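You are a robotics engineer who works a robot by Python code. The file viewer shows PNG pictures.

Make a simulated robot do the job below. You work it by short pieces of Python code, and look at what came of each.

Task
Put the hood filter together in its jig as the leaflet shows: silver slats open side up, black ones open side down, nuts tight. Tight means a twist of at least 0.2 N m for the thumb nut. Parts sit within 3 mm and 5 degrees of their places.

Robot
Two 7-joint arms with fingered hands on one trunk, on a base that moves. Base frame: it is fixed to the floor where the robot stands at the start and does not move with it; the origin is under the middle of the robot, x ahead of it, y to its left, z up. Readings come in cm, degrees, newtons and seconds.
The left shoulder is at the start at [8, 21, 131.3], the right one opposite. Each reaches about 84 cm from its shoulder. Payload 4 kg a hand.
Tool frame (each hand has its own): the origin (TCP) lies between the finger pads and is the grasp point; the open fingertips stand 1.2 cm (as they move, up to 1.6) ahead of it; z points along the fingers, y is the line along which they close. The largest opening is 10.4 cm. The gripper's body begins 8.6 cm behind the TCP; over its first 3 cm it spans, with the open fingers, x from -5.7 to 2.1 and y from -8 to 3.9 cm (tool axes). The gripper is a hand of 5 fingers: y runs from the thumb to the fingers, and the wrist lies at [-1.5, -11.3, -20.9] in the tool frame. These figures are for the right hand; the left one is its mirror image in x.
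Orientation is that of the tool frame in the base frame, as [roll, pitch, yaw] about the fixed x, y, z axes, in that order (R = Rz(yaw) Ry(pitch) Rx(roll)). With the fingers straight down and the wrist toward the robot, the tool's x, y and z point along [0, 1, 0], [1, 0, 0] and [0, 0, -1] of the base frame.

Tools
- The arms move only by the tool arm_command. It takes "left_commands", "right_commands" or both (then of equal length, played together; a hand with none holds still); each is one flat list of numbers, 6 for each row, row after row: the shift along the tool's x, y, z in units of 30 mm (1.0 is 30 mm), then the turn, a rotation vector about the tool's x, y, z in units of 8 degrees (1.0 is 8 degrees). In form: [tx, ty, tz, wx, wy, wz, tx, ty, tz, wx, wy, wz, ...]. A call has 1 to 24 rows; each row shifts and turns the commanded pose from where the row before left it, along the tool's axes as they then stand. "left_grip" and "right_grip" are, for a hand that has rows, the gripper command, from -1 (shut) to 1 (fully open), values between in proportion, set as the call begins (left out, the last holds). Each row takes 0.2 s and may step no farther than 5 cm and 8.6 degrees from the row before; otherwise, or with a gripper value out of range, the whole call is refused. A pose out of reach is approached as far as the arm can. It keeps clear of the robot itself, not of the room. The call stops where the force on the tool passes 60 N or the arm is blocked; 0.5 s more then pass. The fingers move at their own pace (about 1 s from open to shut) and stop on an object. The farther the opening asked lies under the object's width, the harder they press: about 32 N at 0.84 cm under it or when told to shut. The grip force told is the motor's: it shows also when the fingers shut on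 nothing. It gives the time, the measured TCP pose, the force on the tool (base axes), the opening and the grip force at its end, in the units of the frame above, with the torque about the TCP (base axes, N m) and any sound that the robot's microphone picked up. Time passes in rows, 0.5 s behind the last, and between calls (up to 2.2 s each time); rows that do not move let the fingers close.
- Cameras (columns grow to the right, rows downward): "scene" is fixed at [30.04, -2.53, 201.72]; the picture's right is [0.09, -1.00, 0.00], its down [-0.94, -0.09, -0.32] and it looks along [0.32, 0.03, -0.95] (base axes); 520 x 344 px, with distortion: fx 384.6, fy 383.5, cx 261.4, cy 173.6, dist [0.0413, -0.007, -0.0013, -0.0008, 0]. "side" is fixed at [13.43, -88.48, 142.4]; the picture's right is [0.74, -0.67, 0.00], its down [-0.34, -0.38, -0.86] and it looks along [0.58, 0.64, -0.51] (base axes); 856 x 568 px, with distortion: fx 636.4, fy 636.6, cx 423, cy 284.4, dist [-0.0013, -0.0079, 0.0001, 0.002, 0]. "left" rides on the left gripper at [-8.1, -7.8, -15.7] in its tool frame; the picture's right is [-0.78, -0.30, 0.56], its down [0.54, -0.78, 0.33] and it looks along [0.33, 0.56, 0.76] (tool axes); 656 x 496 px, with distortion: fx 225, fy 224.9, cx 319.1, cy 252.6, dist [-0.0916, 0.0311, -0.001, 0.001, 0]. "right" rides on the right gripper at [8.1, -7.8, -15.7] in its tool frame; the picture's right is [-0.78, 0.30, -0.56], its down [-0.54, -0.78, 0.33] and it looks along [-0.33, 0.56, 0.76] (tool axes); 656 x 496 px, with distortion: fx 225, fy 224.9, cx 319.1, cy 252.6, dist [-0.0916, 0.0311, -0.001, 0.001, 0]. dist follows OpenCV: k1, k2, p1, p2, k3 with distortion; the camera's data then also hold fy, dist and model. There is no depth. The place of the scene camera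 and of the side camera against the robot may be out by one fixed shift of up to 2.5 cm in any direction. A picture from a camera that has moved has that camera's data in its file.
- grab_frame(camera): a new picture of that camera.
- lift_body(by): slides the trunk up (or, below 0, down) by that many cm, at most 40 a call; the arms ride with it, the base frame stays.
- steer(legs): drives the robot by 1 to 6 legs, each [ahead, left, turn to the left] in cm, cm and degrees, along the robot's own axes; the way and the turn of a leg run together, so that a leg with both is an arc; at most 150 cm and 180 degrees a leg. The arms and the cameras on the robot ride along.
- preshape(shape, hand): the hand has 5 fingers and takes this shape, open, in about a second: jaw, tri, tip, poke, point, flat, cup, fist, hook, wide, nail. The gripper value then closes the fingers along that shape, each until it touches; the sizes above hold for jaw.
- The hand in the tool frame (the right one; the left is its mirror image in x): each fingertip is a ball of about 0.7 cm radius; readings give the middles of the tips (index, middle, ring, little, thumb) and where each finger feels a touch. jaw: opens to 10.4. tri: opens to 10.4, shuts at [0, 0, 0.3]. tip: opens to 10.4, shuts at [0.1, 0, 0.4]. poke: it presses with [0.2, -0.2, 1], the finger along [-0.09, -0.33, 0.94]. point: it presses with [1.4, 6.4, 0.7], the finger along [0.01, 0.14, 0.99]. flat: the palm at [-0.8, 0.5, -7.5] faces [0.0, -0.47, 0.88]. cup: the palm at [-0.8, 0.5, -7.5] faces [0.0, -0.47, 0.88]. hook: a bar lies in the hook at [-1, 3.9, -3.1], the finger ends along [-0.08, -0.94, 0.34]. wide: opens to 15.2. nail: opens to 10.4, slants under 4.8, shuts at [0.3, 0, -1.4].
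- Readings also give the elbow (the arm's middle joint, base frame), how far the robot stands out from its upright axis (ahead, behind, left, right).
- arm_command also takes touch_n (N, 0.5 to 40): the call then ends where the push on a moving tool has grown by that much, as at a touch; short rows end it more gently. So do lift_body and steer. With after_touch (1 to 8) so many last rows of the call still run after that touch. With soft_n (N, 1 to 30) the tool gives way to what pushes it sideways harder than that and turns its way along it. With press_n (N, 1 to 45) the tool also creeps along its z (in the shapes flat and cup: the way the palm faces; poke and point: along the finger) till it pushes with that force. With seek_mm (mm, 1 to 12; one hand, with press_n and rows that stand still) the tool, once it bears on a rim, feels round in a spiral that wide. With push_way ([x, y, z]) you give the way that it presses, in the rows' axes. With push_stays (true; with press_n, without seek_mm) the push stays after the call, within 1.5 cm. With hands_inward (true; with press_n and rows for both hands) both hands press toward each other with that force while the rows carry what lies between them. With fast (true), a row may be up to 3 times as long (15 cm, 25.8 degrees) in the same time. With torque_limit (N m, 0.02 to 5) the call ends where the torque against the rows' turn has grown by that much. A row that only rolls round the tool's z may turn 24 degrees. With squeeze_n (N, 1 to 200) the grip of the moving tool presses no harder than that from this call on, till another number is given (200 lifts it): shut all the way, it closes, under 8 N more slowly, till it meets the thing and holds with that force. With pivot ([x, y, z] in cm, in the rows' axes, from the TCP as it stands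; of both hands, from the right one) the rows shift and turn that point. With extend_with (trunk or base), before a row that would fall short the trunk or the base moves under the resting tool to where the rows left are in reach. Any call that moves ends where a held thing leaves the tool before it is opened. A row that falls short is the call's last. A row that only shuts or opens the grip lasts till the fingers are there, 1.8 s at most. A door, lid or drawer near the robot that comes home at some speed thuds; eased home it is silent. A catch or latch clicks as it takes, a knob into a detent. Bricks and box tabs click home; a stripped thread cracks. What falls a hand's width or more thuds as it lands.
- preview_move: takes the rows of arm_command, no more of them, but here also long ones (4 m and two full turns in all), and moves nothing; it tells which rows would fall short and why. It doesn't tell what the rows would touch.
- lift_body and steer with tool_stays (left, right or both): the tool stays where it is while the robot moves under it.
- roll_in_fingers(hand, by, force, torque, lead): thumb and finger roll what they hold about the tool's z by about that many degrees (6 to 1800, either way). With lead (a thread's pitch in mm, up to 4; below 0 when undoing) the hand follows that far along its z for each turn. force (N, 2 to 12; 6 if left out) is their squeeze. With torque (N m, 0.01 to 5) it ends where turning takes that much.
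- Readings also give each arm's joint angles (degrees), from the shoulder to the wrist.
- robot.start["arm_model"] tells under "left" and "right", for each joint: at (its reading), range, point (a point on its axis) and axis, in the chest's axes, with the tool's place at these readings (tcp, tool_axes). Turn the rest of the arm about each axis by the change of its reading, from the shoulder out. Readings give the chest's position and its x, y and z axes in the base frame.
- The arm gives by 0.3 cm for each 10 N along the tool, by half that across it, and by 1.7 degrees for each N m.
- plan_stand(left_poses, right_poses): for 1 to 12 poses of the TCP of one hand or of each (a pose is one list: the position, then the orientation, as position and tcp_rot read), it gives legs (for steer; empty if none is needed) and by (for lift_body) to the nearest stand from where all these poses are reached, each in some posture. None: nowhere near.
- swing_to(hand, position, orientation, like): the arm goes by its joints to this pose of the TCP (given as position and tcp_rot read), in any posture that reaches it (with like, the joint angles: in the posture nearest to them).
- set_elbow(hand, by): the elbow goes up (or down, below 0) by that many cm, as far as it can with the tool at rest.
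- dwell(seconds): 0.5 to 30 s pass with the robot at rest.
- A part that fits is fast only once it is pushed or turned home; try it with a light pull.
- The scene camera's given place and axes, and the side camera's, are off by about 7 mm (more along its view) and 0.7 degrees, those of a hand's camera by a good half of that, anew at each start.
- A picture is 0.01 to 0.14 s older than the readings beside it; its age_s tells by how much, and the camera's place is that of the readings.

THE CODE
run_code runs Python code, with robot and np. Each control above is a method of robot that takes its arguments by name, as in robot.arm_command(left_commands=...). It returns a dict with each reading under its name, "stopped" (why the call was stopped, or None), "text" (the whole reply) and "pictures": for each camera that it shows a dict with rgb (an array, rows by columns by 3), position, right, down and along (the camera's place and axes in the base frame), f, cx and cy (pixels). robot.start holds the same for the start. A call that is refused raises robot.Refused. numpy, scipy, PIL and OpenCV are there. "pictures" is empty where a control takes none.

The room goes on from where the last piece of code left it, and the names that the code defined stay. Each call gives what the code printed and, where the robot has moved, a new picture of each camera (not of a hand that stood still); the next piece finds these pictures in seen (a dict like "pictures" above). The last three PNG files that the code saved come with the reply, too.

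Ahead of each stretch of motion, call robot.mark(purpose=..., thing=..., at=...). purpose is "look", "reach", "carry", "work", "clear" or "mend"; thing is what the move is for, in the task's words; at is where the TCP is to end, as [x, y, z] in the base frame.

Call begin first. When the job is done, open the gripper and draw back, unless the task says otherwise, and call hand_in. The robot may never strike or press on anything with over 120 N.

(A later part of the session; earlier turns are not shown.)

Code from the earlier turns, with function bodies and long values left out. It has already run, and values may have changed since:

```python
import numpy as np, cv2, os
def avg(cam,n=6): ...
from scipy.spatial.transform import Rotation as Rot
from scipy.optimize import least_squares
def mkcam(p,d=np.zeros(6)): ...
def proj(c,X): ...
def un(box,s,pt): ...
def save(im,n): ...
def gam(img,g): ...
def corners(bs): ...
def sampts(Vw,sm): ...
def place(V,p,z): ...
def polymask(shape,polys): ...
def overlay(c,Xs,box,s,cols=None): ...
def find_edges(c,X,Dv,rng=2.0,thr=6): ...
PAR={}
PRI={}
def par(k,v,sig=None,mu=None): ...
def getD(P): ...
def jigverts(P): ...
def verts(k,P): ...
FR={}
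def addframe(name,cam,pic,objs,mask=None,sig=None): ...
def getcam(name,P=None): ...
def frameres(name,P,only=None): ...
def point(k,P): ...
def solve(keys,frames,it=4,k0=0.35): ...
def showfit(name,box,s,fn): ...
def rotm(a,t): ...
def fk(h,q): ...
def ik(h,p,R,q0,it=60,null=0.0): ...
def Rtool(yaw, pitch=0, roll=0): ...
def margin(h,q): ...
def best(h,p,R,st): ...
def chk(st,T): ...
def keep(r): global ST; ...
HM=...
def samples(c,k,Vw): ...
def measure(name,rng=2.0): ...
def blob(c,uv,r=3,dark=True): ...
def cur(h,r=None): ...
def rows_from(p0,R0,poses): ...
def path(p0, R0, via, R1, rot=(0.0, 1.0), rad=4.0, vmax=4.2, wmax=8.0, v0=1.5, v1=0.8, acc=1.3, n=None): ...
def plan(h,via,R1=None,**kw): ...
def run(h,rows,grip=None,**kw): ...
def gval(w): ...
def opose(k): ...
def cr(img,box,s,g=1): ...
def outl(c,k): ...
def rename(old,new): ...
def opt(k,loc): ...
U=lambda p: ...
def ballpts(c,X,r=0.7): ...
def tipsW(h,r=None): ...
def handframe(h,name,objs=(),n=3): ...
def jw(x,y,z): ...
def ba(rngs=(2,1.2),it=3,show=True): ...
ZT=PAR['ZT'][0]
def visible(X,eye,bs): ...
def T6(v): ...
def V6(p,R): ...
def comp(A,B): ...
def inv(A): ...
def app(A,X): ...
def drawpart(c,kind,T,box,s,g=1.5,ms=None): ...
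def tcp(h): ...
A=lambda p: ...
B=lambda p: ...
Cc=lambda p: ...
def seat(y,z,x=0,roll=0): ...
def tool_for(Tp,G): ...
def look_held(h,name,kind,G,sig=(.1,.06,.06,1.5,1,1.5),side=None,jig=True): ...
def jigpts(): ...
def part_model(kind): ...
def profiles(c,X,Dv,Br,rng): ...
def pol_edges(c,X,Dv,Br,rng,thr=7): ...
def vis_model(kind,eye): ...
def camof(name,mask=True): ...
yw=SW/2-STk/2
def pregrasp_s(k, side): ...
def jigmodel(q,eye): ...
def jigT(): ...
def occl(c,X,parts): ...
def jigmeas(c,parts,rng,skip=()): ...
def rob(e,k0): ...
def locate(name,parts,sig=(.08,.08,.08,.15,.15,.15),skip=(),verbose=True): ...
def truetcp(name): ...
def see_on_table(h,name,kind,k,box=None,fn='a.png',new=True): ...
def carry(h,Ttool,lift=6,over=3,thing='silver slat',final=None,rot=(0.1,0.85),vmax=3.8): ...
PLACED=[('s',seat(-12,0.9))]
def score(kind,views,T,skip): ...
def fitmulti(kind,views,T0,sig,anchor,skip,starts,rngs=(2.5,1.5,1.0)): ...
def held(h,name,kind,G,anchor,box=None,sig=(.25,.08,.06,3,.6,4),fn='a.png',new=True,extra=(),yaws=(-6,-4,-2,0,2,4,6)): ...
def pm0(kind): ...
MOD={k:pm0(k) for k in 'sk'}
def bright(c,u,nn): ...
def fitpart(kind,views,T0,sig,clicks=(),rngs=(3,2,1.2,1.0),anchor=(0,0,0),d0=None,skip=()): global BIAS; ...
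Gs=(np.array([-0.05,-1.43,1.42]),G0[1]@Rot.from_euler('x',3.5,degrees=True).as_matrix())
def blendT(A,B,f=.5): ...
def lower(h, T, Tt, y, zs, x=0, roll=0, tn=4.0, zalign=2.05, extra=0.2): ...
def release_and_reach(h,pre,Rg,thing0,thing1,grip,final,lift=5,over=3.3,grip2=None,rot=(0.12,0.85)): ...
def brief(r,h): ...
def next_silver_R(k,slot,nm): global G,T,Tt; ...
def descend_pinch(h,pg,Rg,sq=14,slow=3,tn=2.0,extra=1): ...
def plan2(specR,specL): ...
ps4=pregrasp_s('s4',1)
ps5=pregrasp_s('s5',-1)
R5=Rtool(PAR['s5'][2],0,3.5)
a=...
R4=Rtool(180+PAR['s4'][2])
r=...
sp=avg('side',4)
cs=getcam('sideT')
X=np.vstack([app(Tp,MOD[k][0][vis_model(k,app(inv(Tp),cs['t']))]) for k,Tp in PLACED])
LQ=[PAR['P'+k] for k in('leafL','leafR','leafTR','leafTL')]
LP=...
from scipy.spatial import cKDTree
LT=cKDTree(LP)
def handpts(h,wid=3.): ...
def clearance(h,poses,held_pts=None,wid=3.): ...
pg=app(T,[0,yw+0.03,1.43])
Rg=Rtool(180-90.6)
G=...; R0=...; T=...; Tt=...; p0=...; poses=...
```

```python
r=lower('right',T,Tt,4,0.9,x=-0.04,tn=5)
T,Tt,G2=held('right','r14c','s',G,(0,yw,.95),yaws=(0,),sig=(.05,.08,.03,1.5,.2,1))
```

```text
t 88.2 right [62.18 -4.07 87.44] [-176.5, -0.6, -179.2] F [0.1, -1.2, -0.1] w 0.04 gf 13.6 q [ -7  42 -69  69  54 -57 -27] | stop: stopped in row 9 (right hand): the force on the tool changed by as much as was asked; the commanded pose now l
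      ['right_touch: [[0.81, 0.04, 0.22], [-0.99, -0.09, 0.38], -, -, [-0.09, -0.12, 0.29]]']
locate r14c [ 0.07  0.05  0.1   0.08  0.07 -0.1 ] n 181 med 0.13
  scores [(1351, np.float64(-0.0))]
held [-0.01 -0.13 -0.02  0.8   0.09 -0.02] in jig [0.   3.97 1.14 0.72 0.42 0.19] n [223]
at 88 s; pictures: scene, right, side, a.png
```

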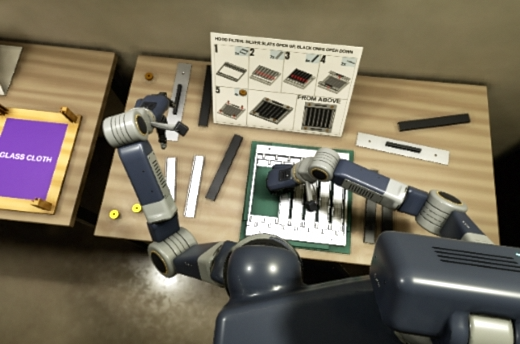

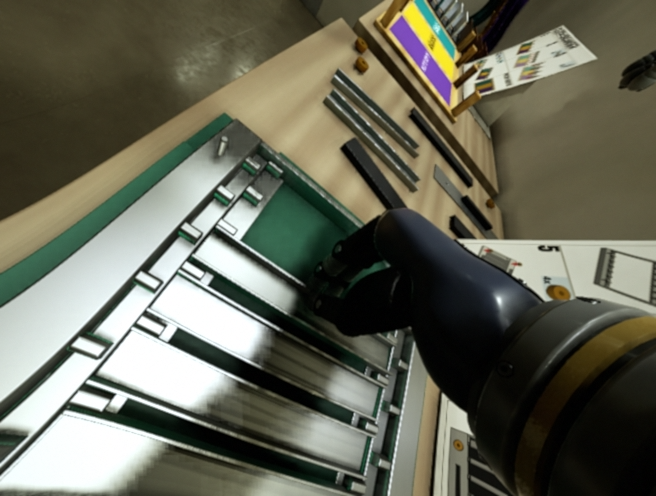

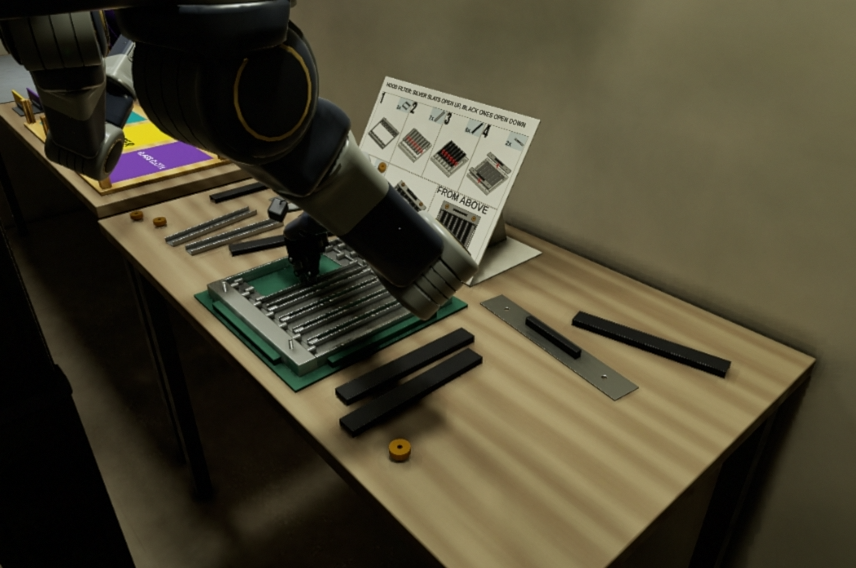

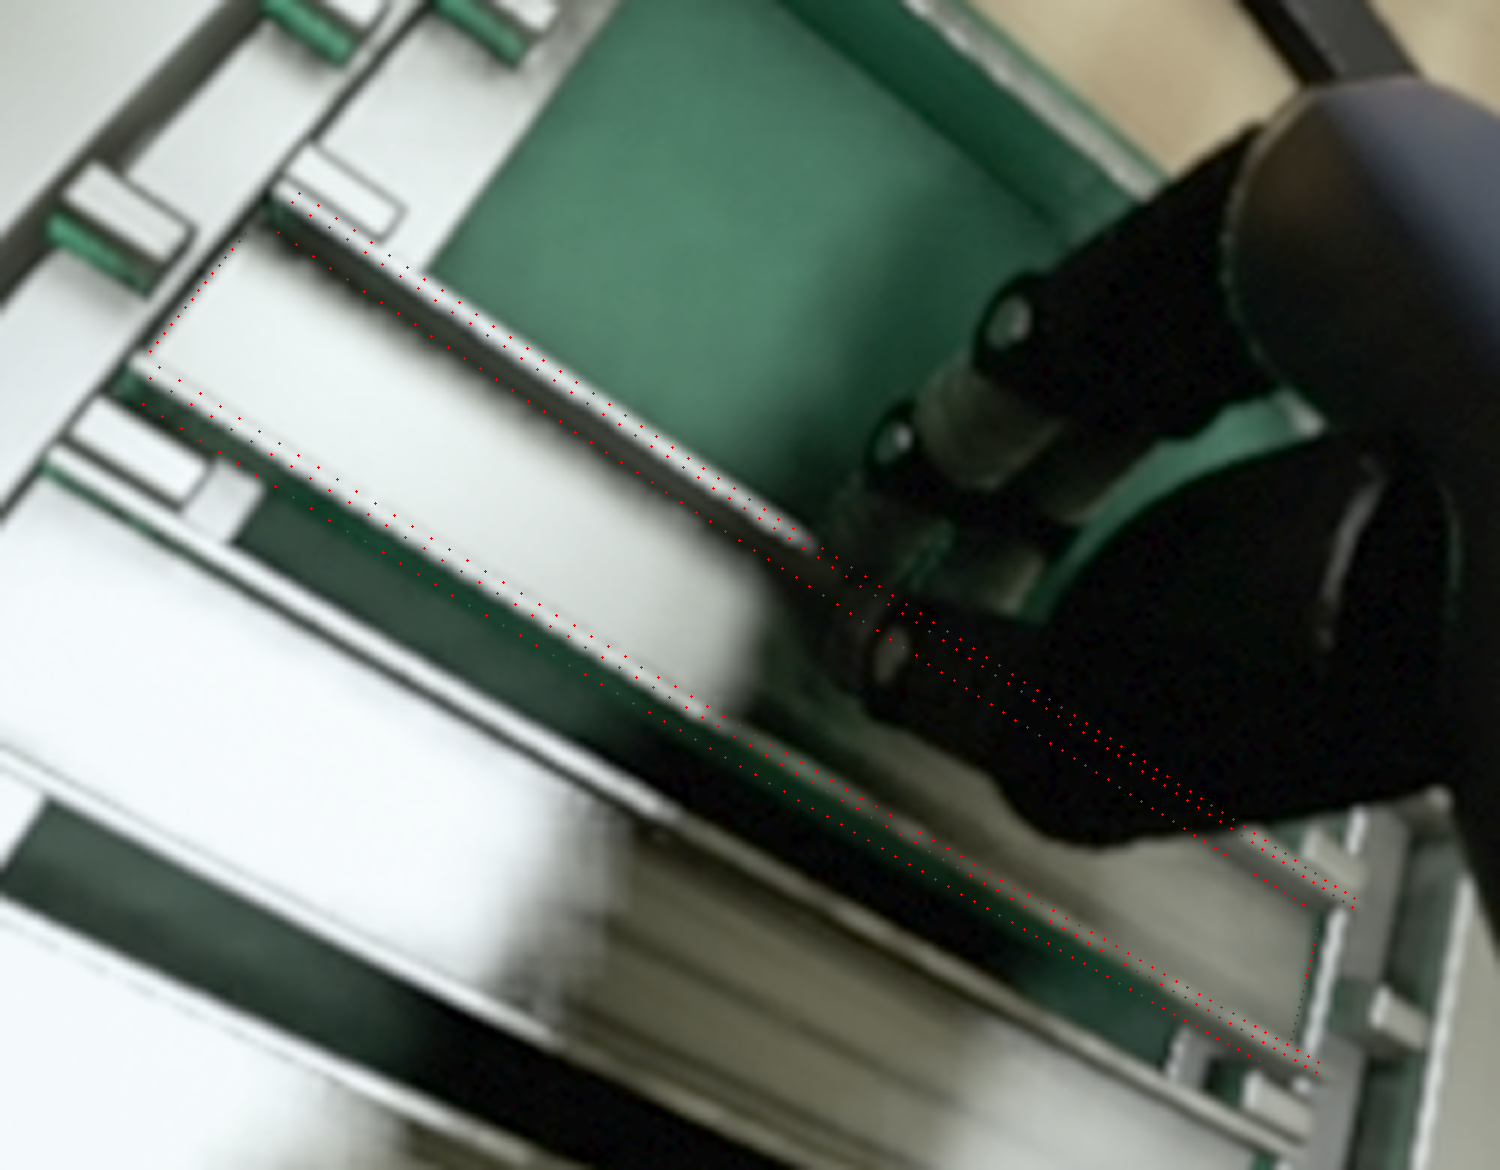

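```python
PLACED.append(('s',seat(4,0.9)))
pk=np.r_[PAR['k1'][:2],86.4]
p0,R0=cur('right')
robot.mark(purpose='clear',thing='silver slat',at=[float(x) for x in pk+[0,0,2.3]])
run('right',[0]*6,gval(1.1))
# fingers stay narrow till they are out of the channel
poses=path(p0,R0,[p0+[0,0,5],pk+[0,0,5.6],pk+[0,0,2.3]],Rtool(180+PAR['k1'][2]),rot=(.12,.85),rad=[3.3,3],v0=.7,vmax=4)
r=run('right',rows_from(p0,R0,poses))
robot.mark(purpose='reach',thing='silver slat',at=[float(x) for x in ps5])
r=keep(robot.preshape(shape='tri',hand='left'))
R5=Rtool(PAR['s5'][2])
r=run('left',plan('left',[ps5+[0,0,8],ps5+[0,0,2.6]],R5,rot=(0,.88),rad=4.5),gval(1.1));print(r['left_fingertips'],r['left_elbow'])
HM['left']=np.ascontiguousarray(HM['right'][:,::-1]); HM['left']=np.roll(HM['left'],-17,1); HM['left'][:,-20:]=False
c=handframe('left','left2',[],3);c['rgb']=gam(c['rgb'],1.5)
save(overlay(c,[outl(c,k) for k in['s5','s6','k3','jig']]+[ballpts(c,X) for X in tipsW('left')[[0,1,4]]],(190,20,656,496),3),'a.png')
```

```text
t 89.7 right [62.16 -4.   87.34] [-176.5, -0.6, -179.2] F [-1.1, 0.9, 0.2] w 1.15 gf 0.0 q [ -7  42 -69  69  54 -57 -27] | stop: 
      ['right_mean force: [0.02, -0.18, 0.38]']
t 92.6 right [ 57.23 -36.86  88.33] [179.8, 0.1, 178.1] F [-0.4, -0.4, 0.1] w 1.15 gf 0.0 q [  95   35 -112  106   66  -76  -70] | stop: 
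t 97.3 left [62.37 21.55 89.07] [-180.0, 0.0, -1.5] F [0.4, 0.1, 1.2] w 0.99 gf 0.0 q [  77   47  -63   59   74 -104 -116] | stop: 
[[-0.82, 1.1, 0.45], [0.9, 1.26, 0.37], [2.48, -0.73, -5.45], [3.7, -0.76, -6.17], [-0.01, -1.3, 0.33]] [36.94, 20.21, 110.3]
at 97 s; pictures: scene, right, left, side, a.png
```

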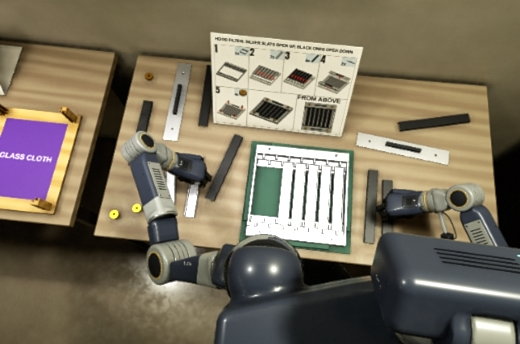

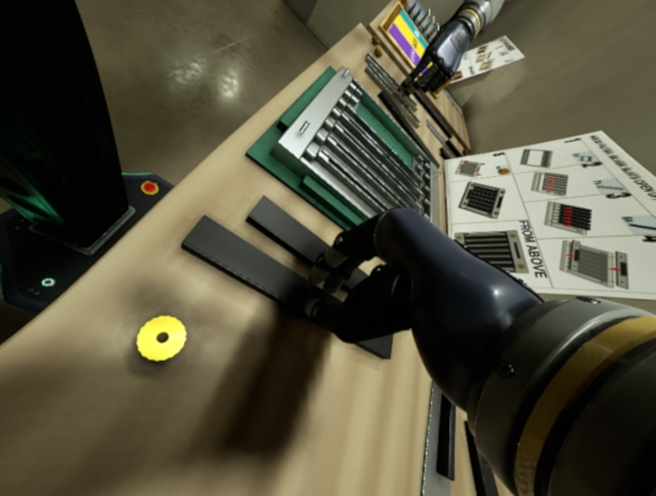

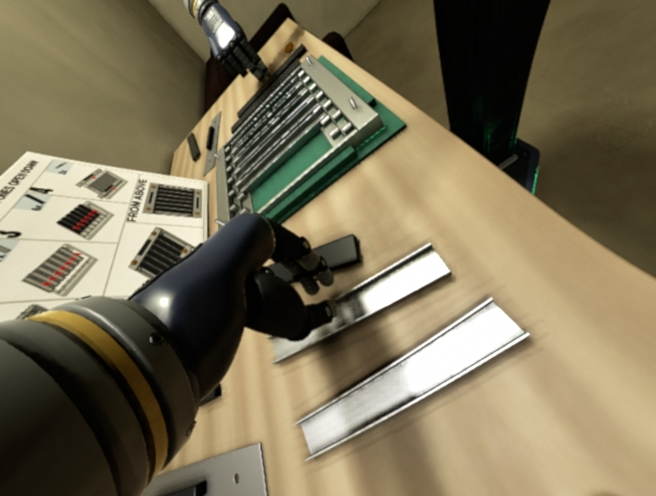

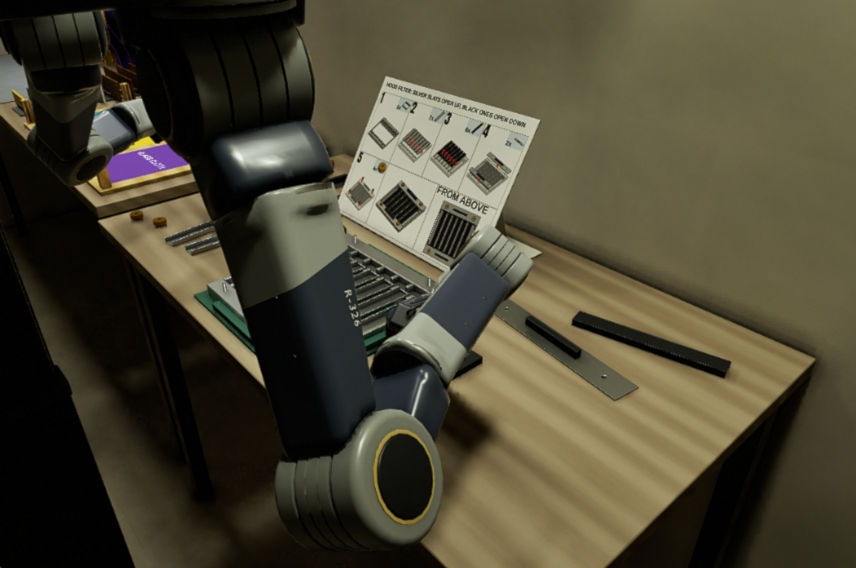

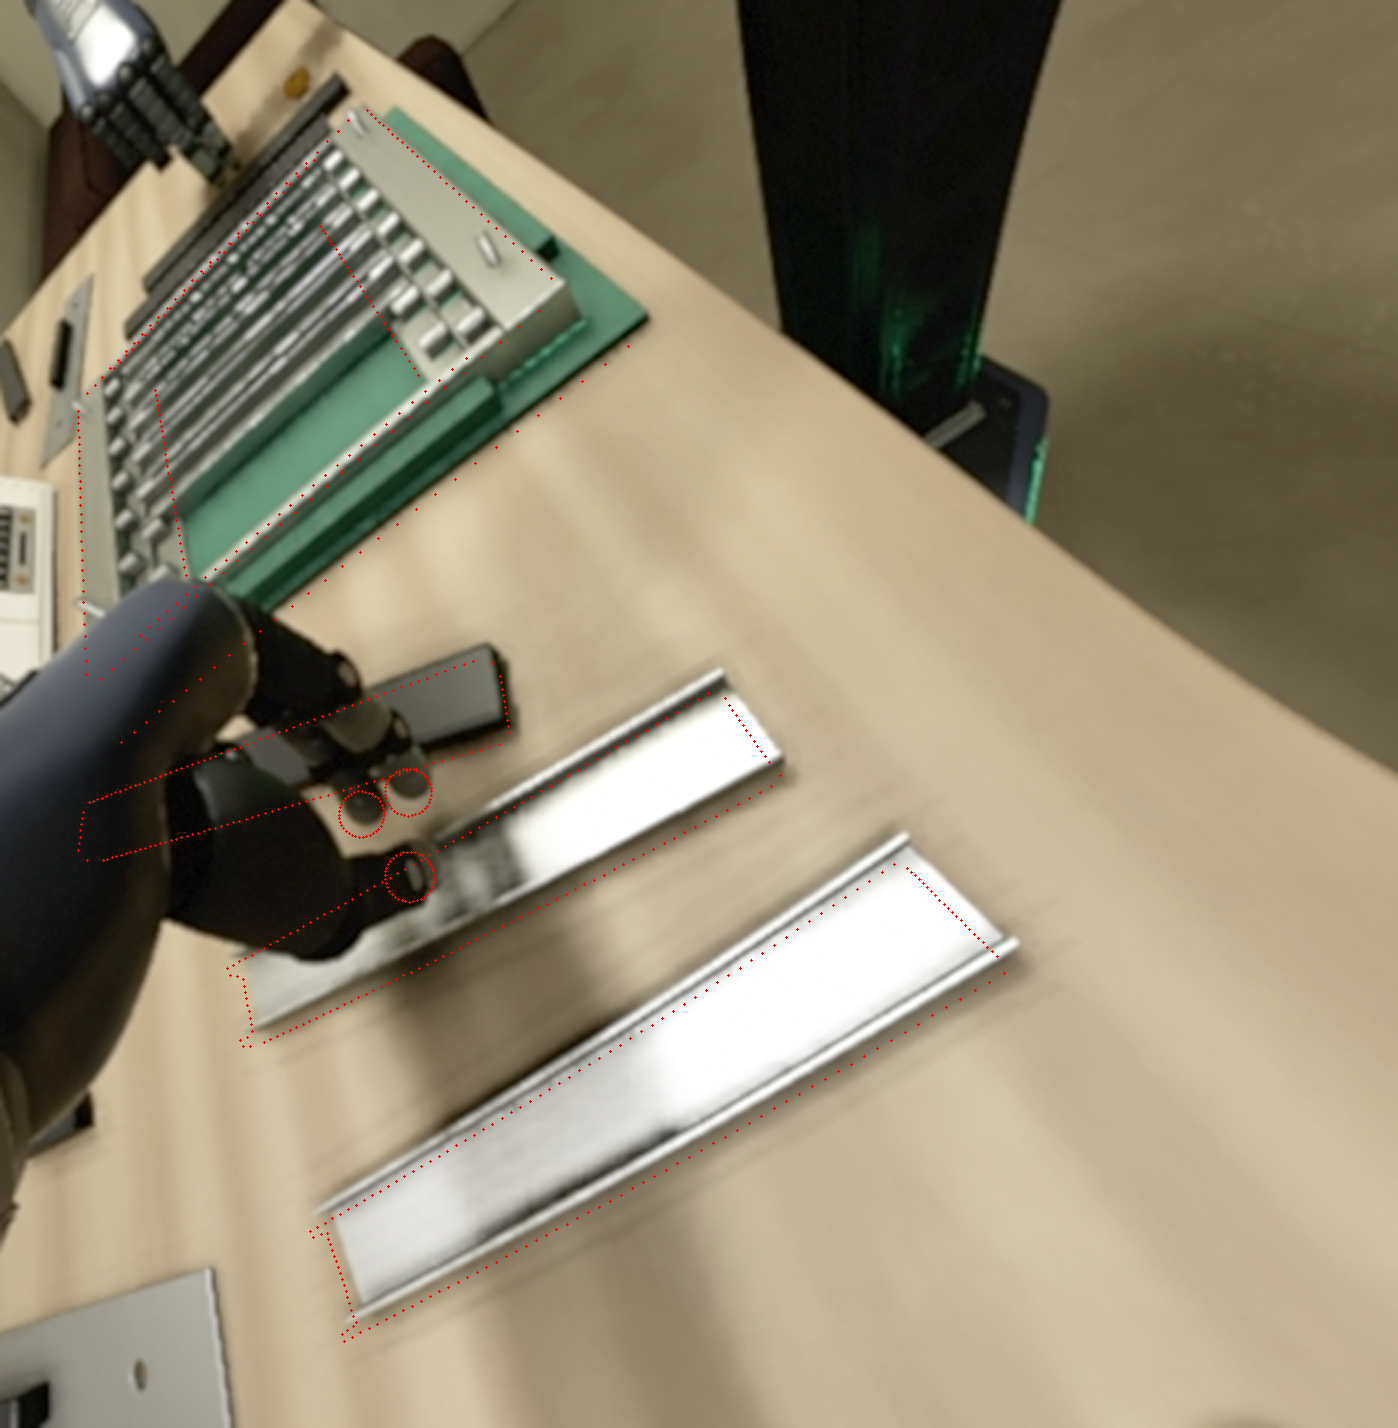

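```python
U=lambda p:un((190,20),3,p);H=1.2;W2=1.33
F=FR['left2']
cor=[(opt('s5',(-10,-W2,H)),U((724,670))),(opt('s5',(-10,W2,H)),U((783,750))),(opt('s6',(-10,-W2,H)),U((908,836))),(opt('s6',(-10,W2,H)),U((1018,940))),(opt('s6',(10,-W2,H)),U((315,1213))),(opt('s6',(10,W2,H)),U((345,1325))),(opt('k3',(-11.5,-1.4,H)),U((490,643))),(opt('jig',(-16.42,16.42,.15)),U((650,317))),(opt('jig',(-14.5,14.62,2.65)),U((565,282)))]
s_=least_squares(lambda d:np.concatenate([proj(mkcam(F['pic'],PAR['left']+d),X)-u for X,u in cor]),np.zeros(6));print(s_.x,s_.fun)
PAR['e_left2']=s_.x.copy()
F['objs']=['s5','s6','k3','jig','bL'];F['mask']=HM['left']|polymask((496,656),[[(228,140),(300,85),(330,128),(245,192)]])
for f in['right5']: FR[f]['mask']=HM['right']|polymask((496,656),[[(215,218),(400,345),(392,380),(190,256)]])
# the right hand's view over the black slats, too
handframe('right','right15',['k0','k1','bR'],3);FR['right15']['pts']={'Pn0':blob(FR['right15']['pic'],(162,337),8)}
for k in list(PRI):
    if k.startswith('e_') and FR.get(k[2:]) is not None and k[2:] not in('left0','right0'): PRI[k]=(np.zeros(6),np.array([.07]*3+[.12]*3))
measure('left2',2);measure('right15',3)
fr=[f for f in FR if FR[f]['objs']];keys=[k for k in PAR if not (k.startswith('e_') and k[2:] not in fr) and k not in('s0',)]
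solve(keys,fr,6)
ba((2,1.2),3,False)
for k in['left','right','ZT','jig','jd','dim','s5','s6','k0','k1','k3','k4','k5','bL','bR','Pn0','Pn1','Pn2','Pn3','e_left0','e_left1','e_left2','e_right15']: print(k,PAR[k])
c=getcam('left2');c['rgb']=gam(c['rgb'],1.8)
save(overlay(c,[outl(c,k) for k in['s5','s6','k3','jig']]+[ballpts(c,X) for X in tipsW('left')[[0,1,4]]],(250,200,540,470),5),'a.png')
```

```text
[ 0.1   0.43 -0.22  0.01 -0.8   0.38] [-0.32  0.61 -1.16 -0.5   1.    0.26 -0.19 -0.63 -0.33  2.05  0.27 -1.43 -0.19  0.31  0.54 -0.24  0.55 -0.1 ]
left [ 0.04 -0.08 -0.65  0.16  0.07 -0.3 ]
right [-0.37  0.16  0.09  0.1  -0.2  -0.35]
ZT [84.99]
jig [62.06 -9.67 -1.37]
jd [16.41  0.3  14.47 14.63  2.72 14.04  8.01  0.93 11.85]
dim [20.07 23.    2.81  1.19  0.15 29.23  4.88  0.2 ]
s5 [62.37 22.95 -1.33]
s6 [61.03 30.4   7.2 ]
k0 [ 60.43 -31.87  -3.6 ]
k1 [ 57.41 -36.72  -1.55]
k3 [ 69.22  14.26 -17.1 ]
k4 [78.68 42.61 -1.8 ]
k5 [94.3  22.98  0.02]
bL [91.68 32.67 -1.68]
bR [ 80.48 -41.99  81.38]
Pn0 [ 48.35 -44.03  86.41]
Pn1 [53.48 38.99 86.51]
Pn2 [51.06 45.3  86.77]
Pn3 [99.47 43.44 86.4 ]
e_left0 [ 0.02 -0.02  0.    0.    0.02 -0.04]
e_left1 [-0.06 -0.02  0.    0.03  0.04 -0.01]
e_left2 [ 0.01  0.08 -0.06  0.   -0.06  0.04]
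e_right15 [-0.06 -0.07 -0.09  0.   -0.03 -0.  ]
at 97 s; pictures: a.png
```

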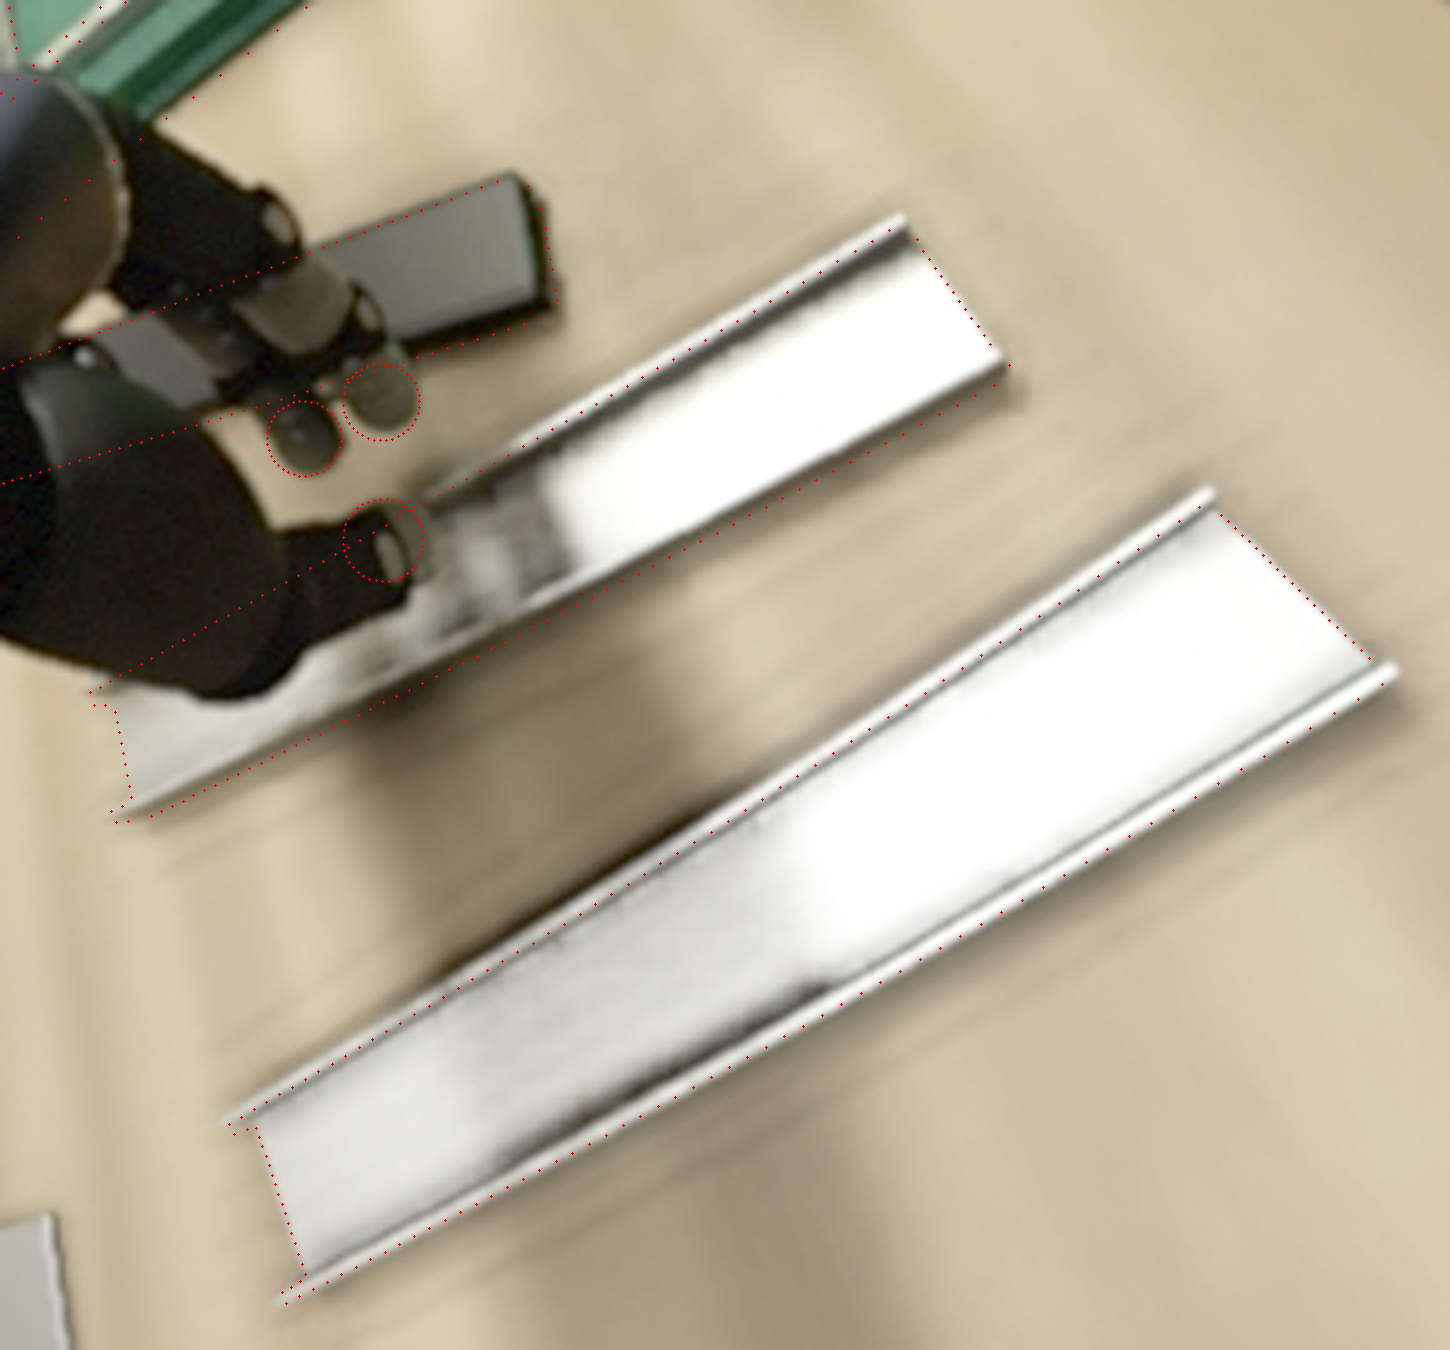

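```python
Tj=jigT();ZT=PAR['ZT'][0];ex=Tj[1][:,0];ey=Tj[1][:,1]
PLACED=[('s',seat(y,.9)) for y in(-12,-8,-4,0,4)]
for k in['s5','s6']: FR['left2']['objs']=[o for o in FR['left2']['objs']]
HM['left']=polymask((496,656),[[(0,315),(120,295),(240,205),(305,225),(342,268),(340,322),(295,348),(245,335),(200,400),(170,496),(0,496)]])
T,d,n=see_on_table('left','l3a','s','s5',(220,205,490,400),'b.png')
GL=(np.array([0.0,-1.43,1.42]),np.diag([1.,-1,-1])@Rot.from_euler('x',-3.5,degrees=True).as_matrix())
if n>120 and abs(d[:2]).max()<0.4:
    pg=app(T,[0,-yw-0.03,1.43]);Rg=Rtool(V6(*T)[5]*.5+PAR['s5'][2]*.5)
    if descend_pinch('left',pg,Rg):
        carry('left',tool_for(seat(12,3.15,-.04),GL),final=tool_for(seat(12,0.9),GL)[0],lift=6.5)
        T,Tt,G=held('left','l3b','s',GL,(0,-yw,.95),sig=(.25,.08,.04,1.5,.3,4),yaws=(-3,-1.5,0,1.5,3,5))
        print(ST['left_fingertips'])
```

```text
seen s5 [-0.05 -0.15  0.   -0.    0.    0.51] [62.32 22.79 84.99 -0.    0.   -0.82] n 177
t 99.9 left [62.31 21.28 86.42] [179.9, 0.2, -0.8] F [0.8, 0.4, 0.1] w 1.08 gf 0.0 q [  77   46  -63   56   72 -101 -118] | stop: stopped in row 9 (left hand): the force on the tool changed by as much as was asked; the commanded pose now li
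t 100.8 left [62.31 21.27 86.44] [179.9, 0.2, -0.8] F [-1.0, 0.3, 0.3] w 0.01 gf 14.0 q [  77   46  -63   56   72 -101 -118] | stop: 
      ['left_mean force: [-0.09, -0.11, 0.07]', 'left_touch: [[-0.88, -0.04, 0.49], [0.9, 0.01, 0.36], -, -, [0.04, -0.16, 0.29]]']
t 103.3 left [62.23  0.79 89.41] [-176.6, -0.2, -1.5] F [0.1, -0.7, -0.5] w 0.01 gf 14.1 q [ 81  32 -83  94  65 -93 -83] | stop: 
      ['left_touch: [[-0.79, -0.09, 0.34], [0.94, 0.01, 0.45], -, -, [0.06, -0.2, 0.35]]']
locate l3b [ 0.04  0.11 -0.05  0.13  0.16 -0.03] n 257 med 0.14
  scores [(1312, np.float64(-3.2)), (63, np.float64(3.5)), (48, np.float64(-0.9)), (42, np.float64(2.5)), (30, np.float64(-1.6)), (-20, np.float64(0.8))]
held [ 0.16  0.15  0.    0.55 -0.08 -3.22] in jig [ 0.12 12.24  3.07  0.43 -0.09 -3.45] n [197]
[[-0.86, 0.4, 0.41], [1.02, 0.5, 0.42], [2.49, -0.53, -6.45], [3.65, -0.62, -7.1], [-0.02, -0.67, 0.28]]
at 103 s; pictures: scene, left, side, b.png, a.png
```

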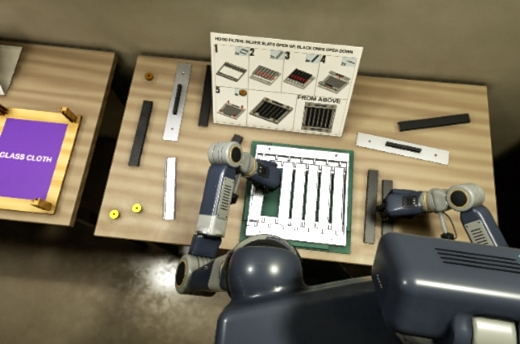

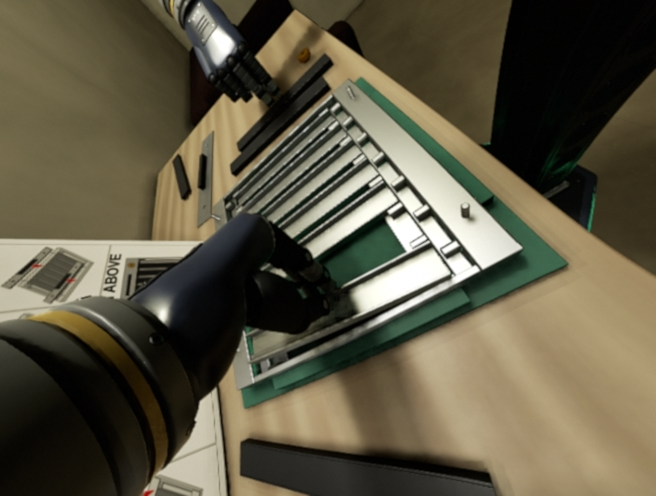

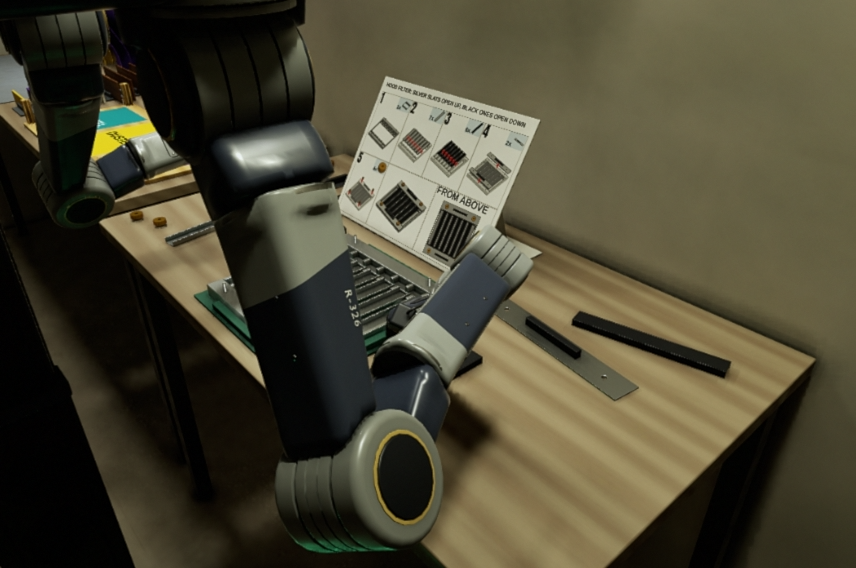

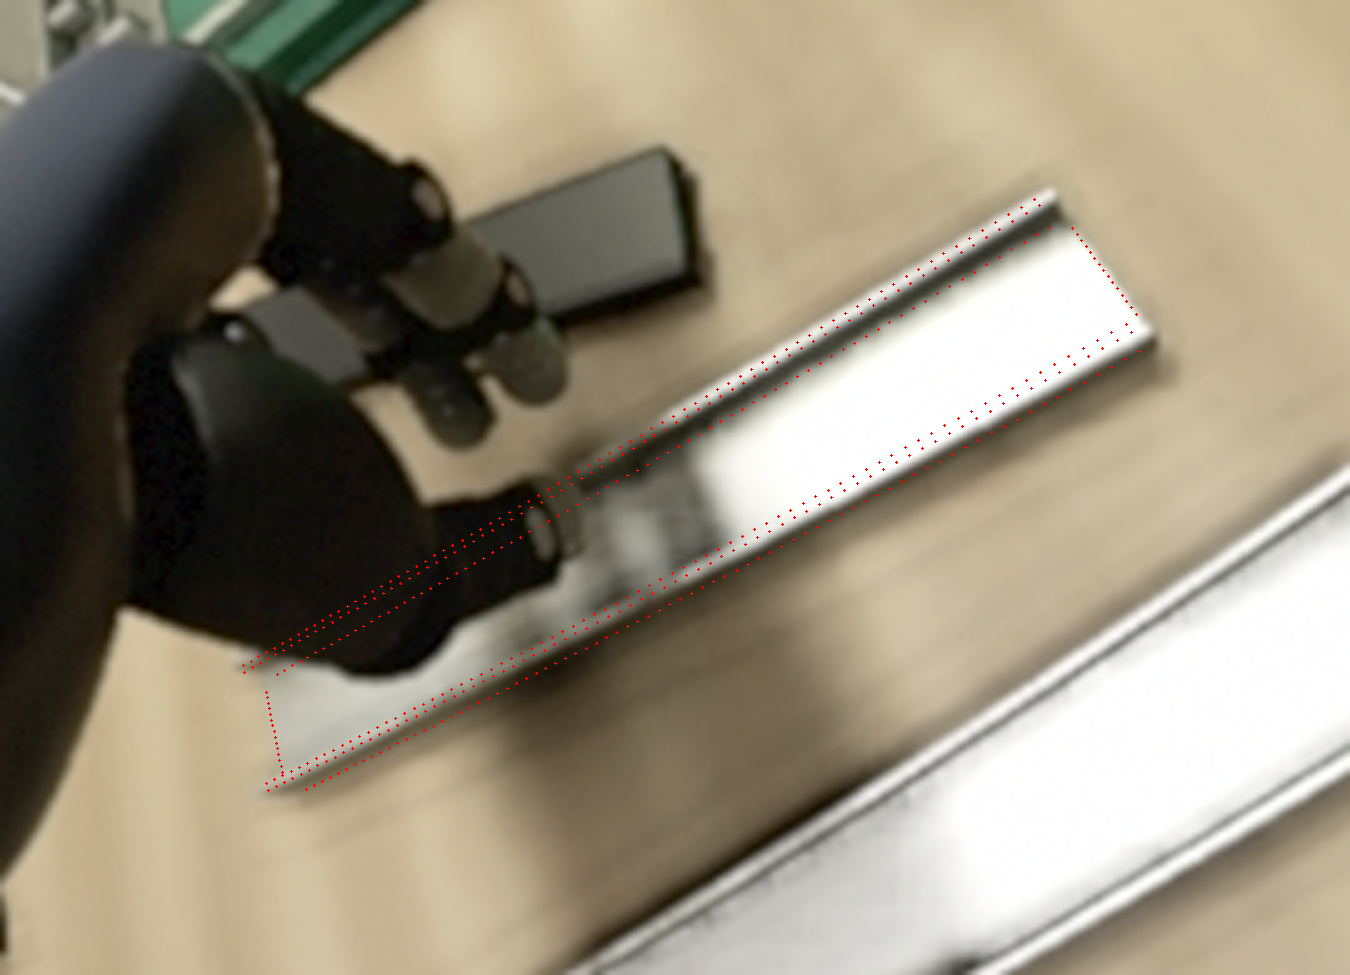

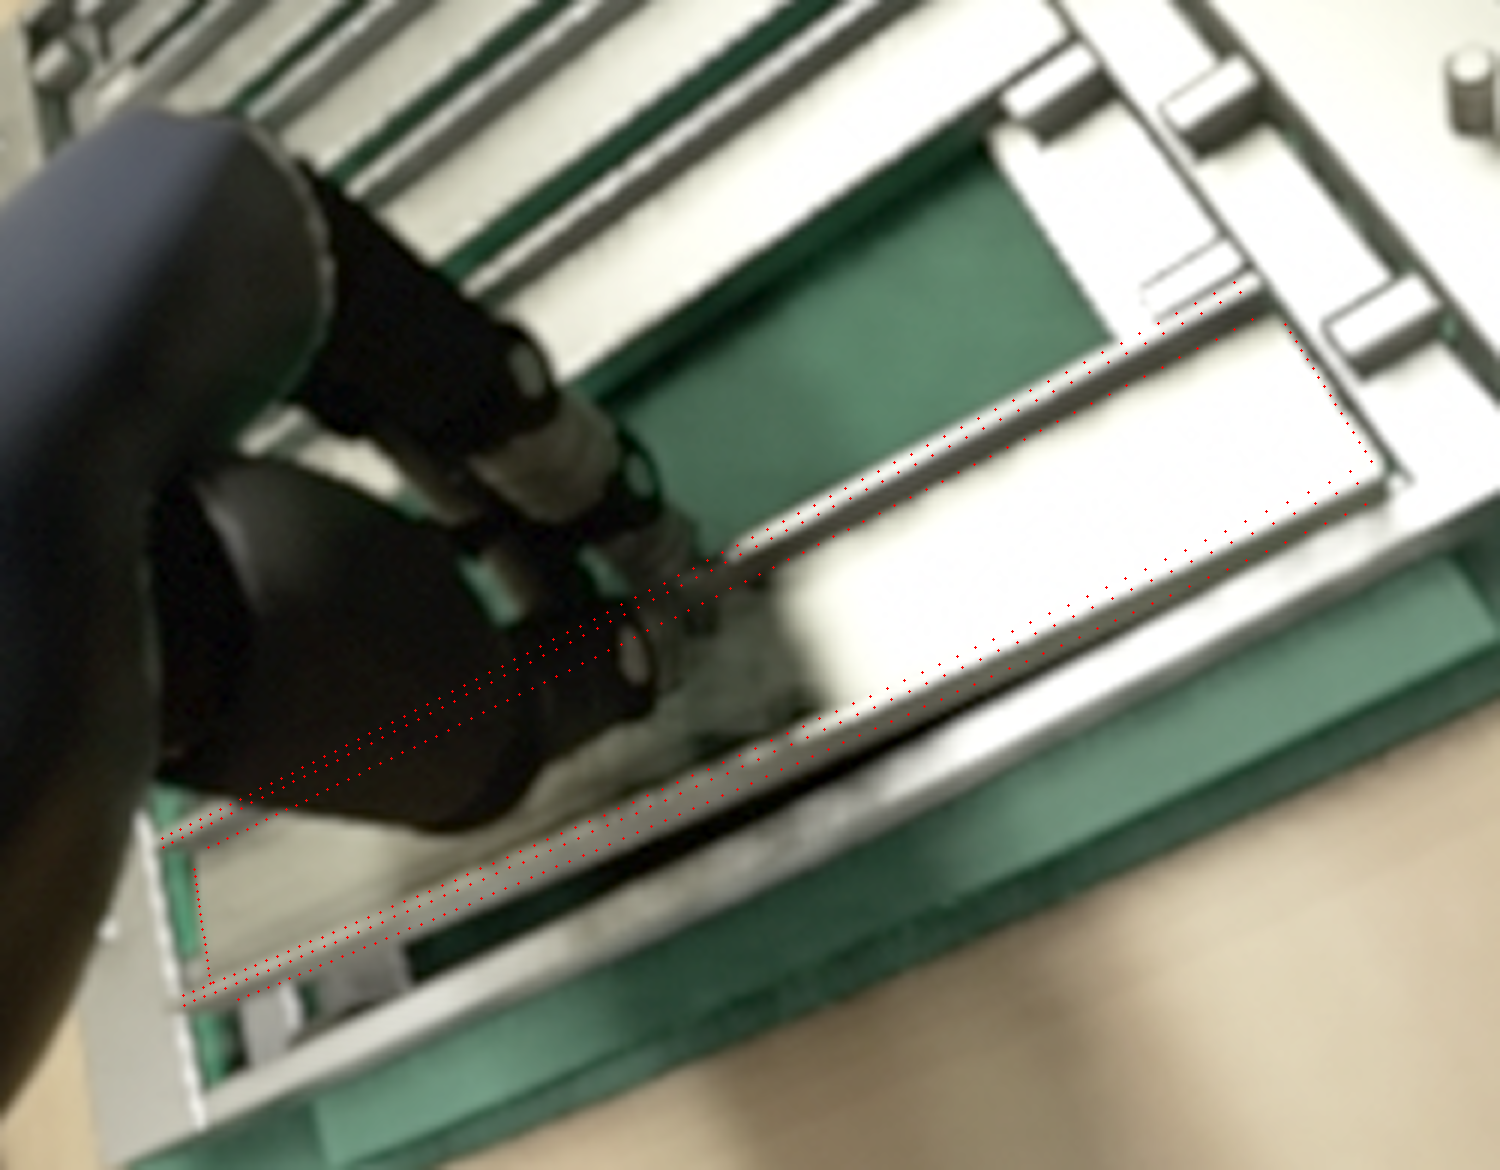

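```python
c=getcam('l3b')
for y in(4,0):
    T1,d,ms=fitmulti('s',[c],seat(y,.9),(.2,.2,.02,.3,.05,.3),(0,0,0),(6,7),[[0,0,0,0,0,0]]);print(V6(*comp(inv(Tj),T1)))
r=lower('left',T,Tt,12,0.9,x=-0.03,tn=5)
T,Tt,G2=held('left','l3c','s',G,(0,-yw,.95),yaws=(0,),sig=(.05,.08,.03,1.5,.2,1))
```

```text
scores [(1010, np.float64(-0.1))]
[-0.02  4.17  0.9   0.02 -0.   -0.1 ]
  scores [(1156, np.float64(-0.1))]
[-0.02  0.19  0.9  -0.01 -0.   -0.1 ]
t 106.4 left [62.13  0.75 87.32] [-176.6, -0.2, 1.8] F [1.2, -0.2, 1.0] w 0.01 gf 14.3 q [ 84  29 -85  92  62 -91 -84] | stop: stopped in row 12 (left hand): the force on the tool changed by as much as was asked; the commanded pose now l
      ['left_touch: [[-0.79, -0.12, 0.4], [1.01, -0.04, 0.39], -, -, [0.03, -0.22, 0.22]]']
locate l3c [ 0.01  0.13 -0.    0.09  0.08 -0.04] n 277 med 0.15
  scores [(1222, np.float64(0.1))]
held [-0.04 -0.05 -0.    0.74  0.11  0.11] in jig [-0.06 12.15  0.97  1.15 -0.04  0.01] n [195]
at 106 s; pictures: scene, left, side, a.png
```

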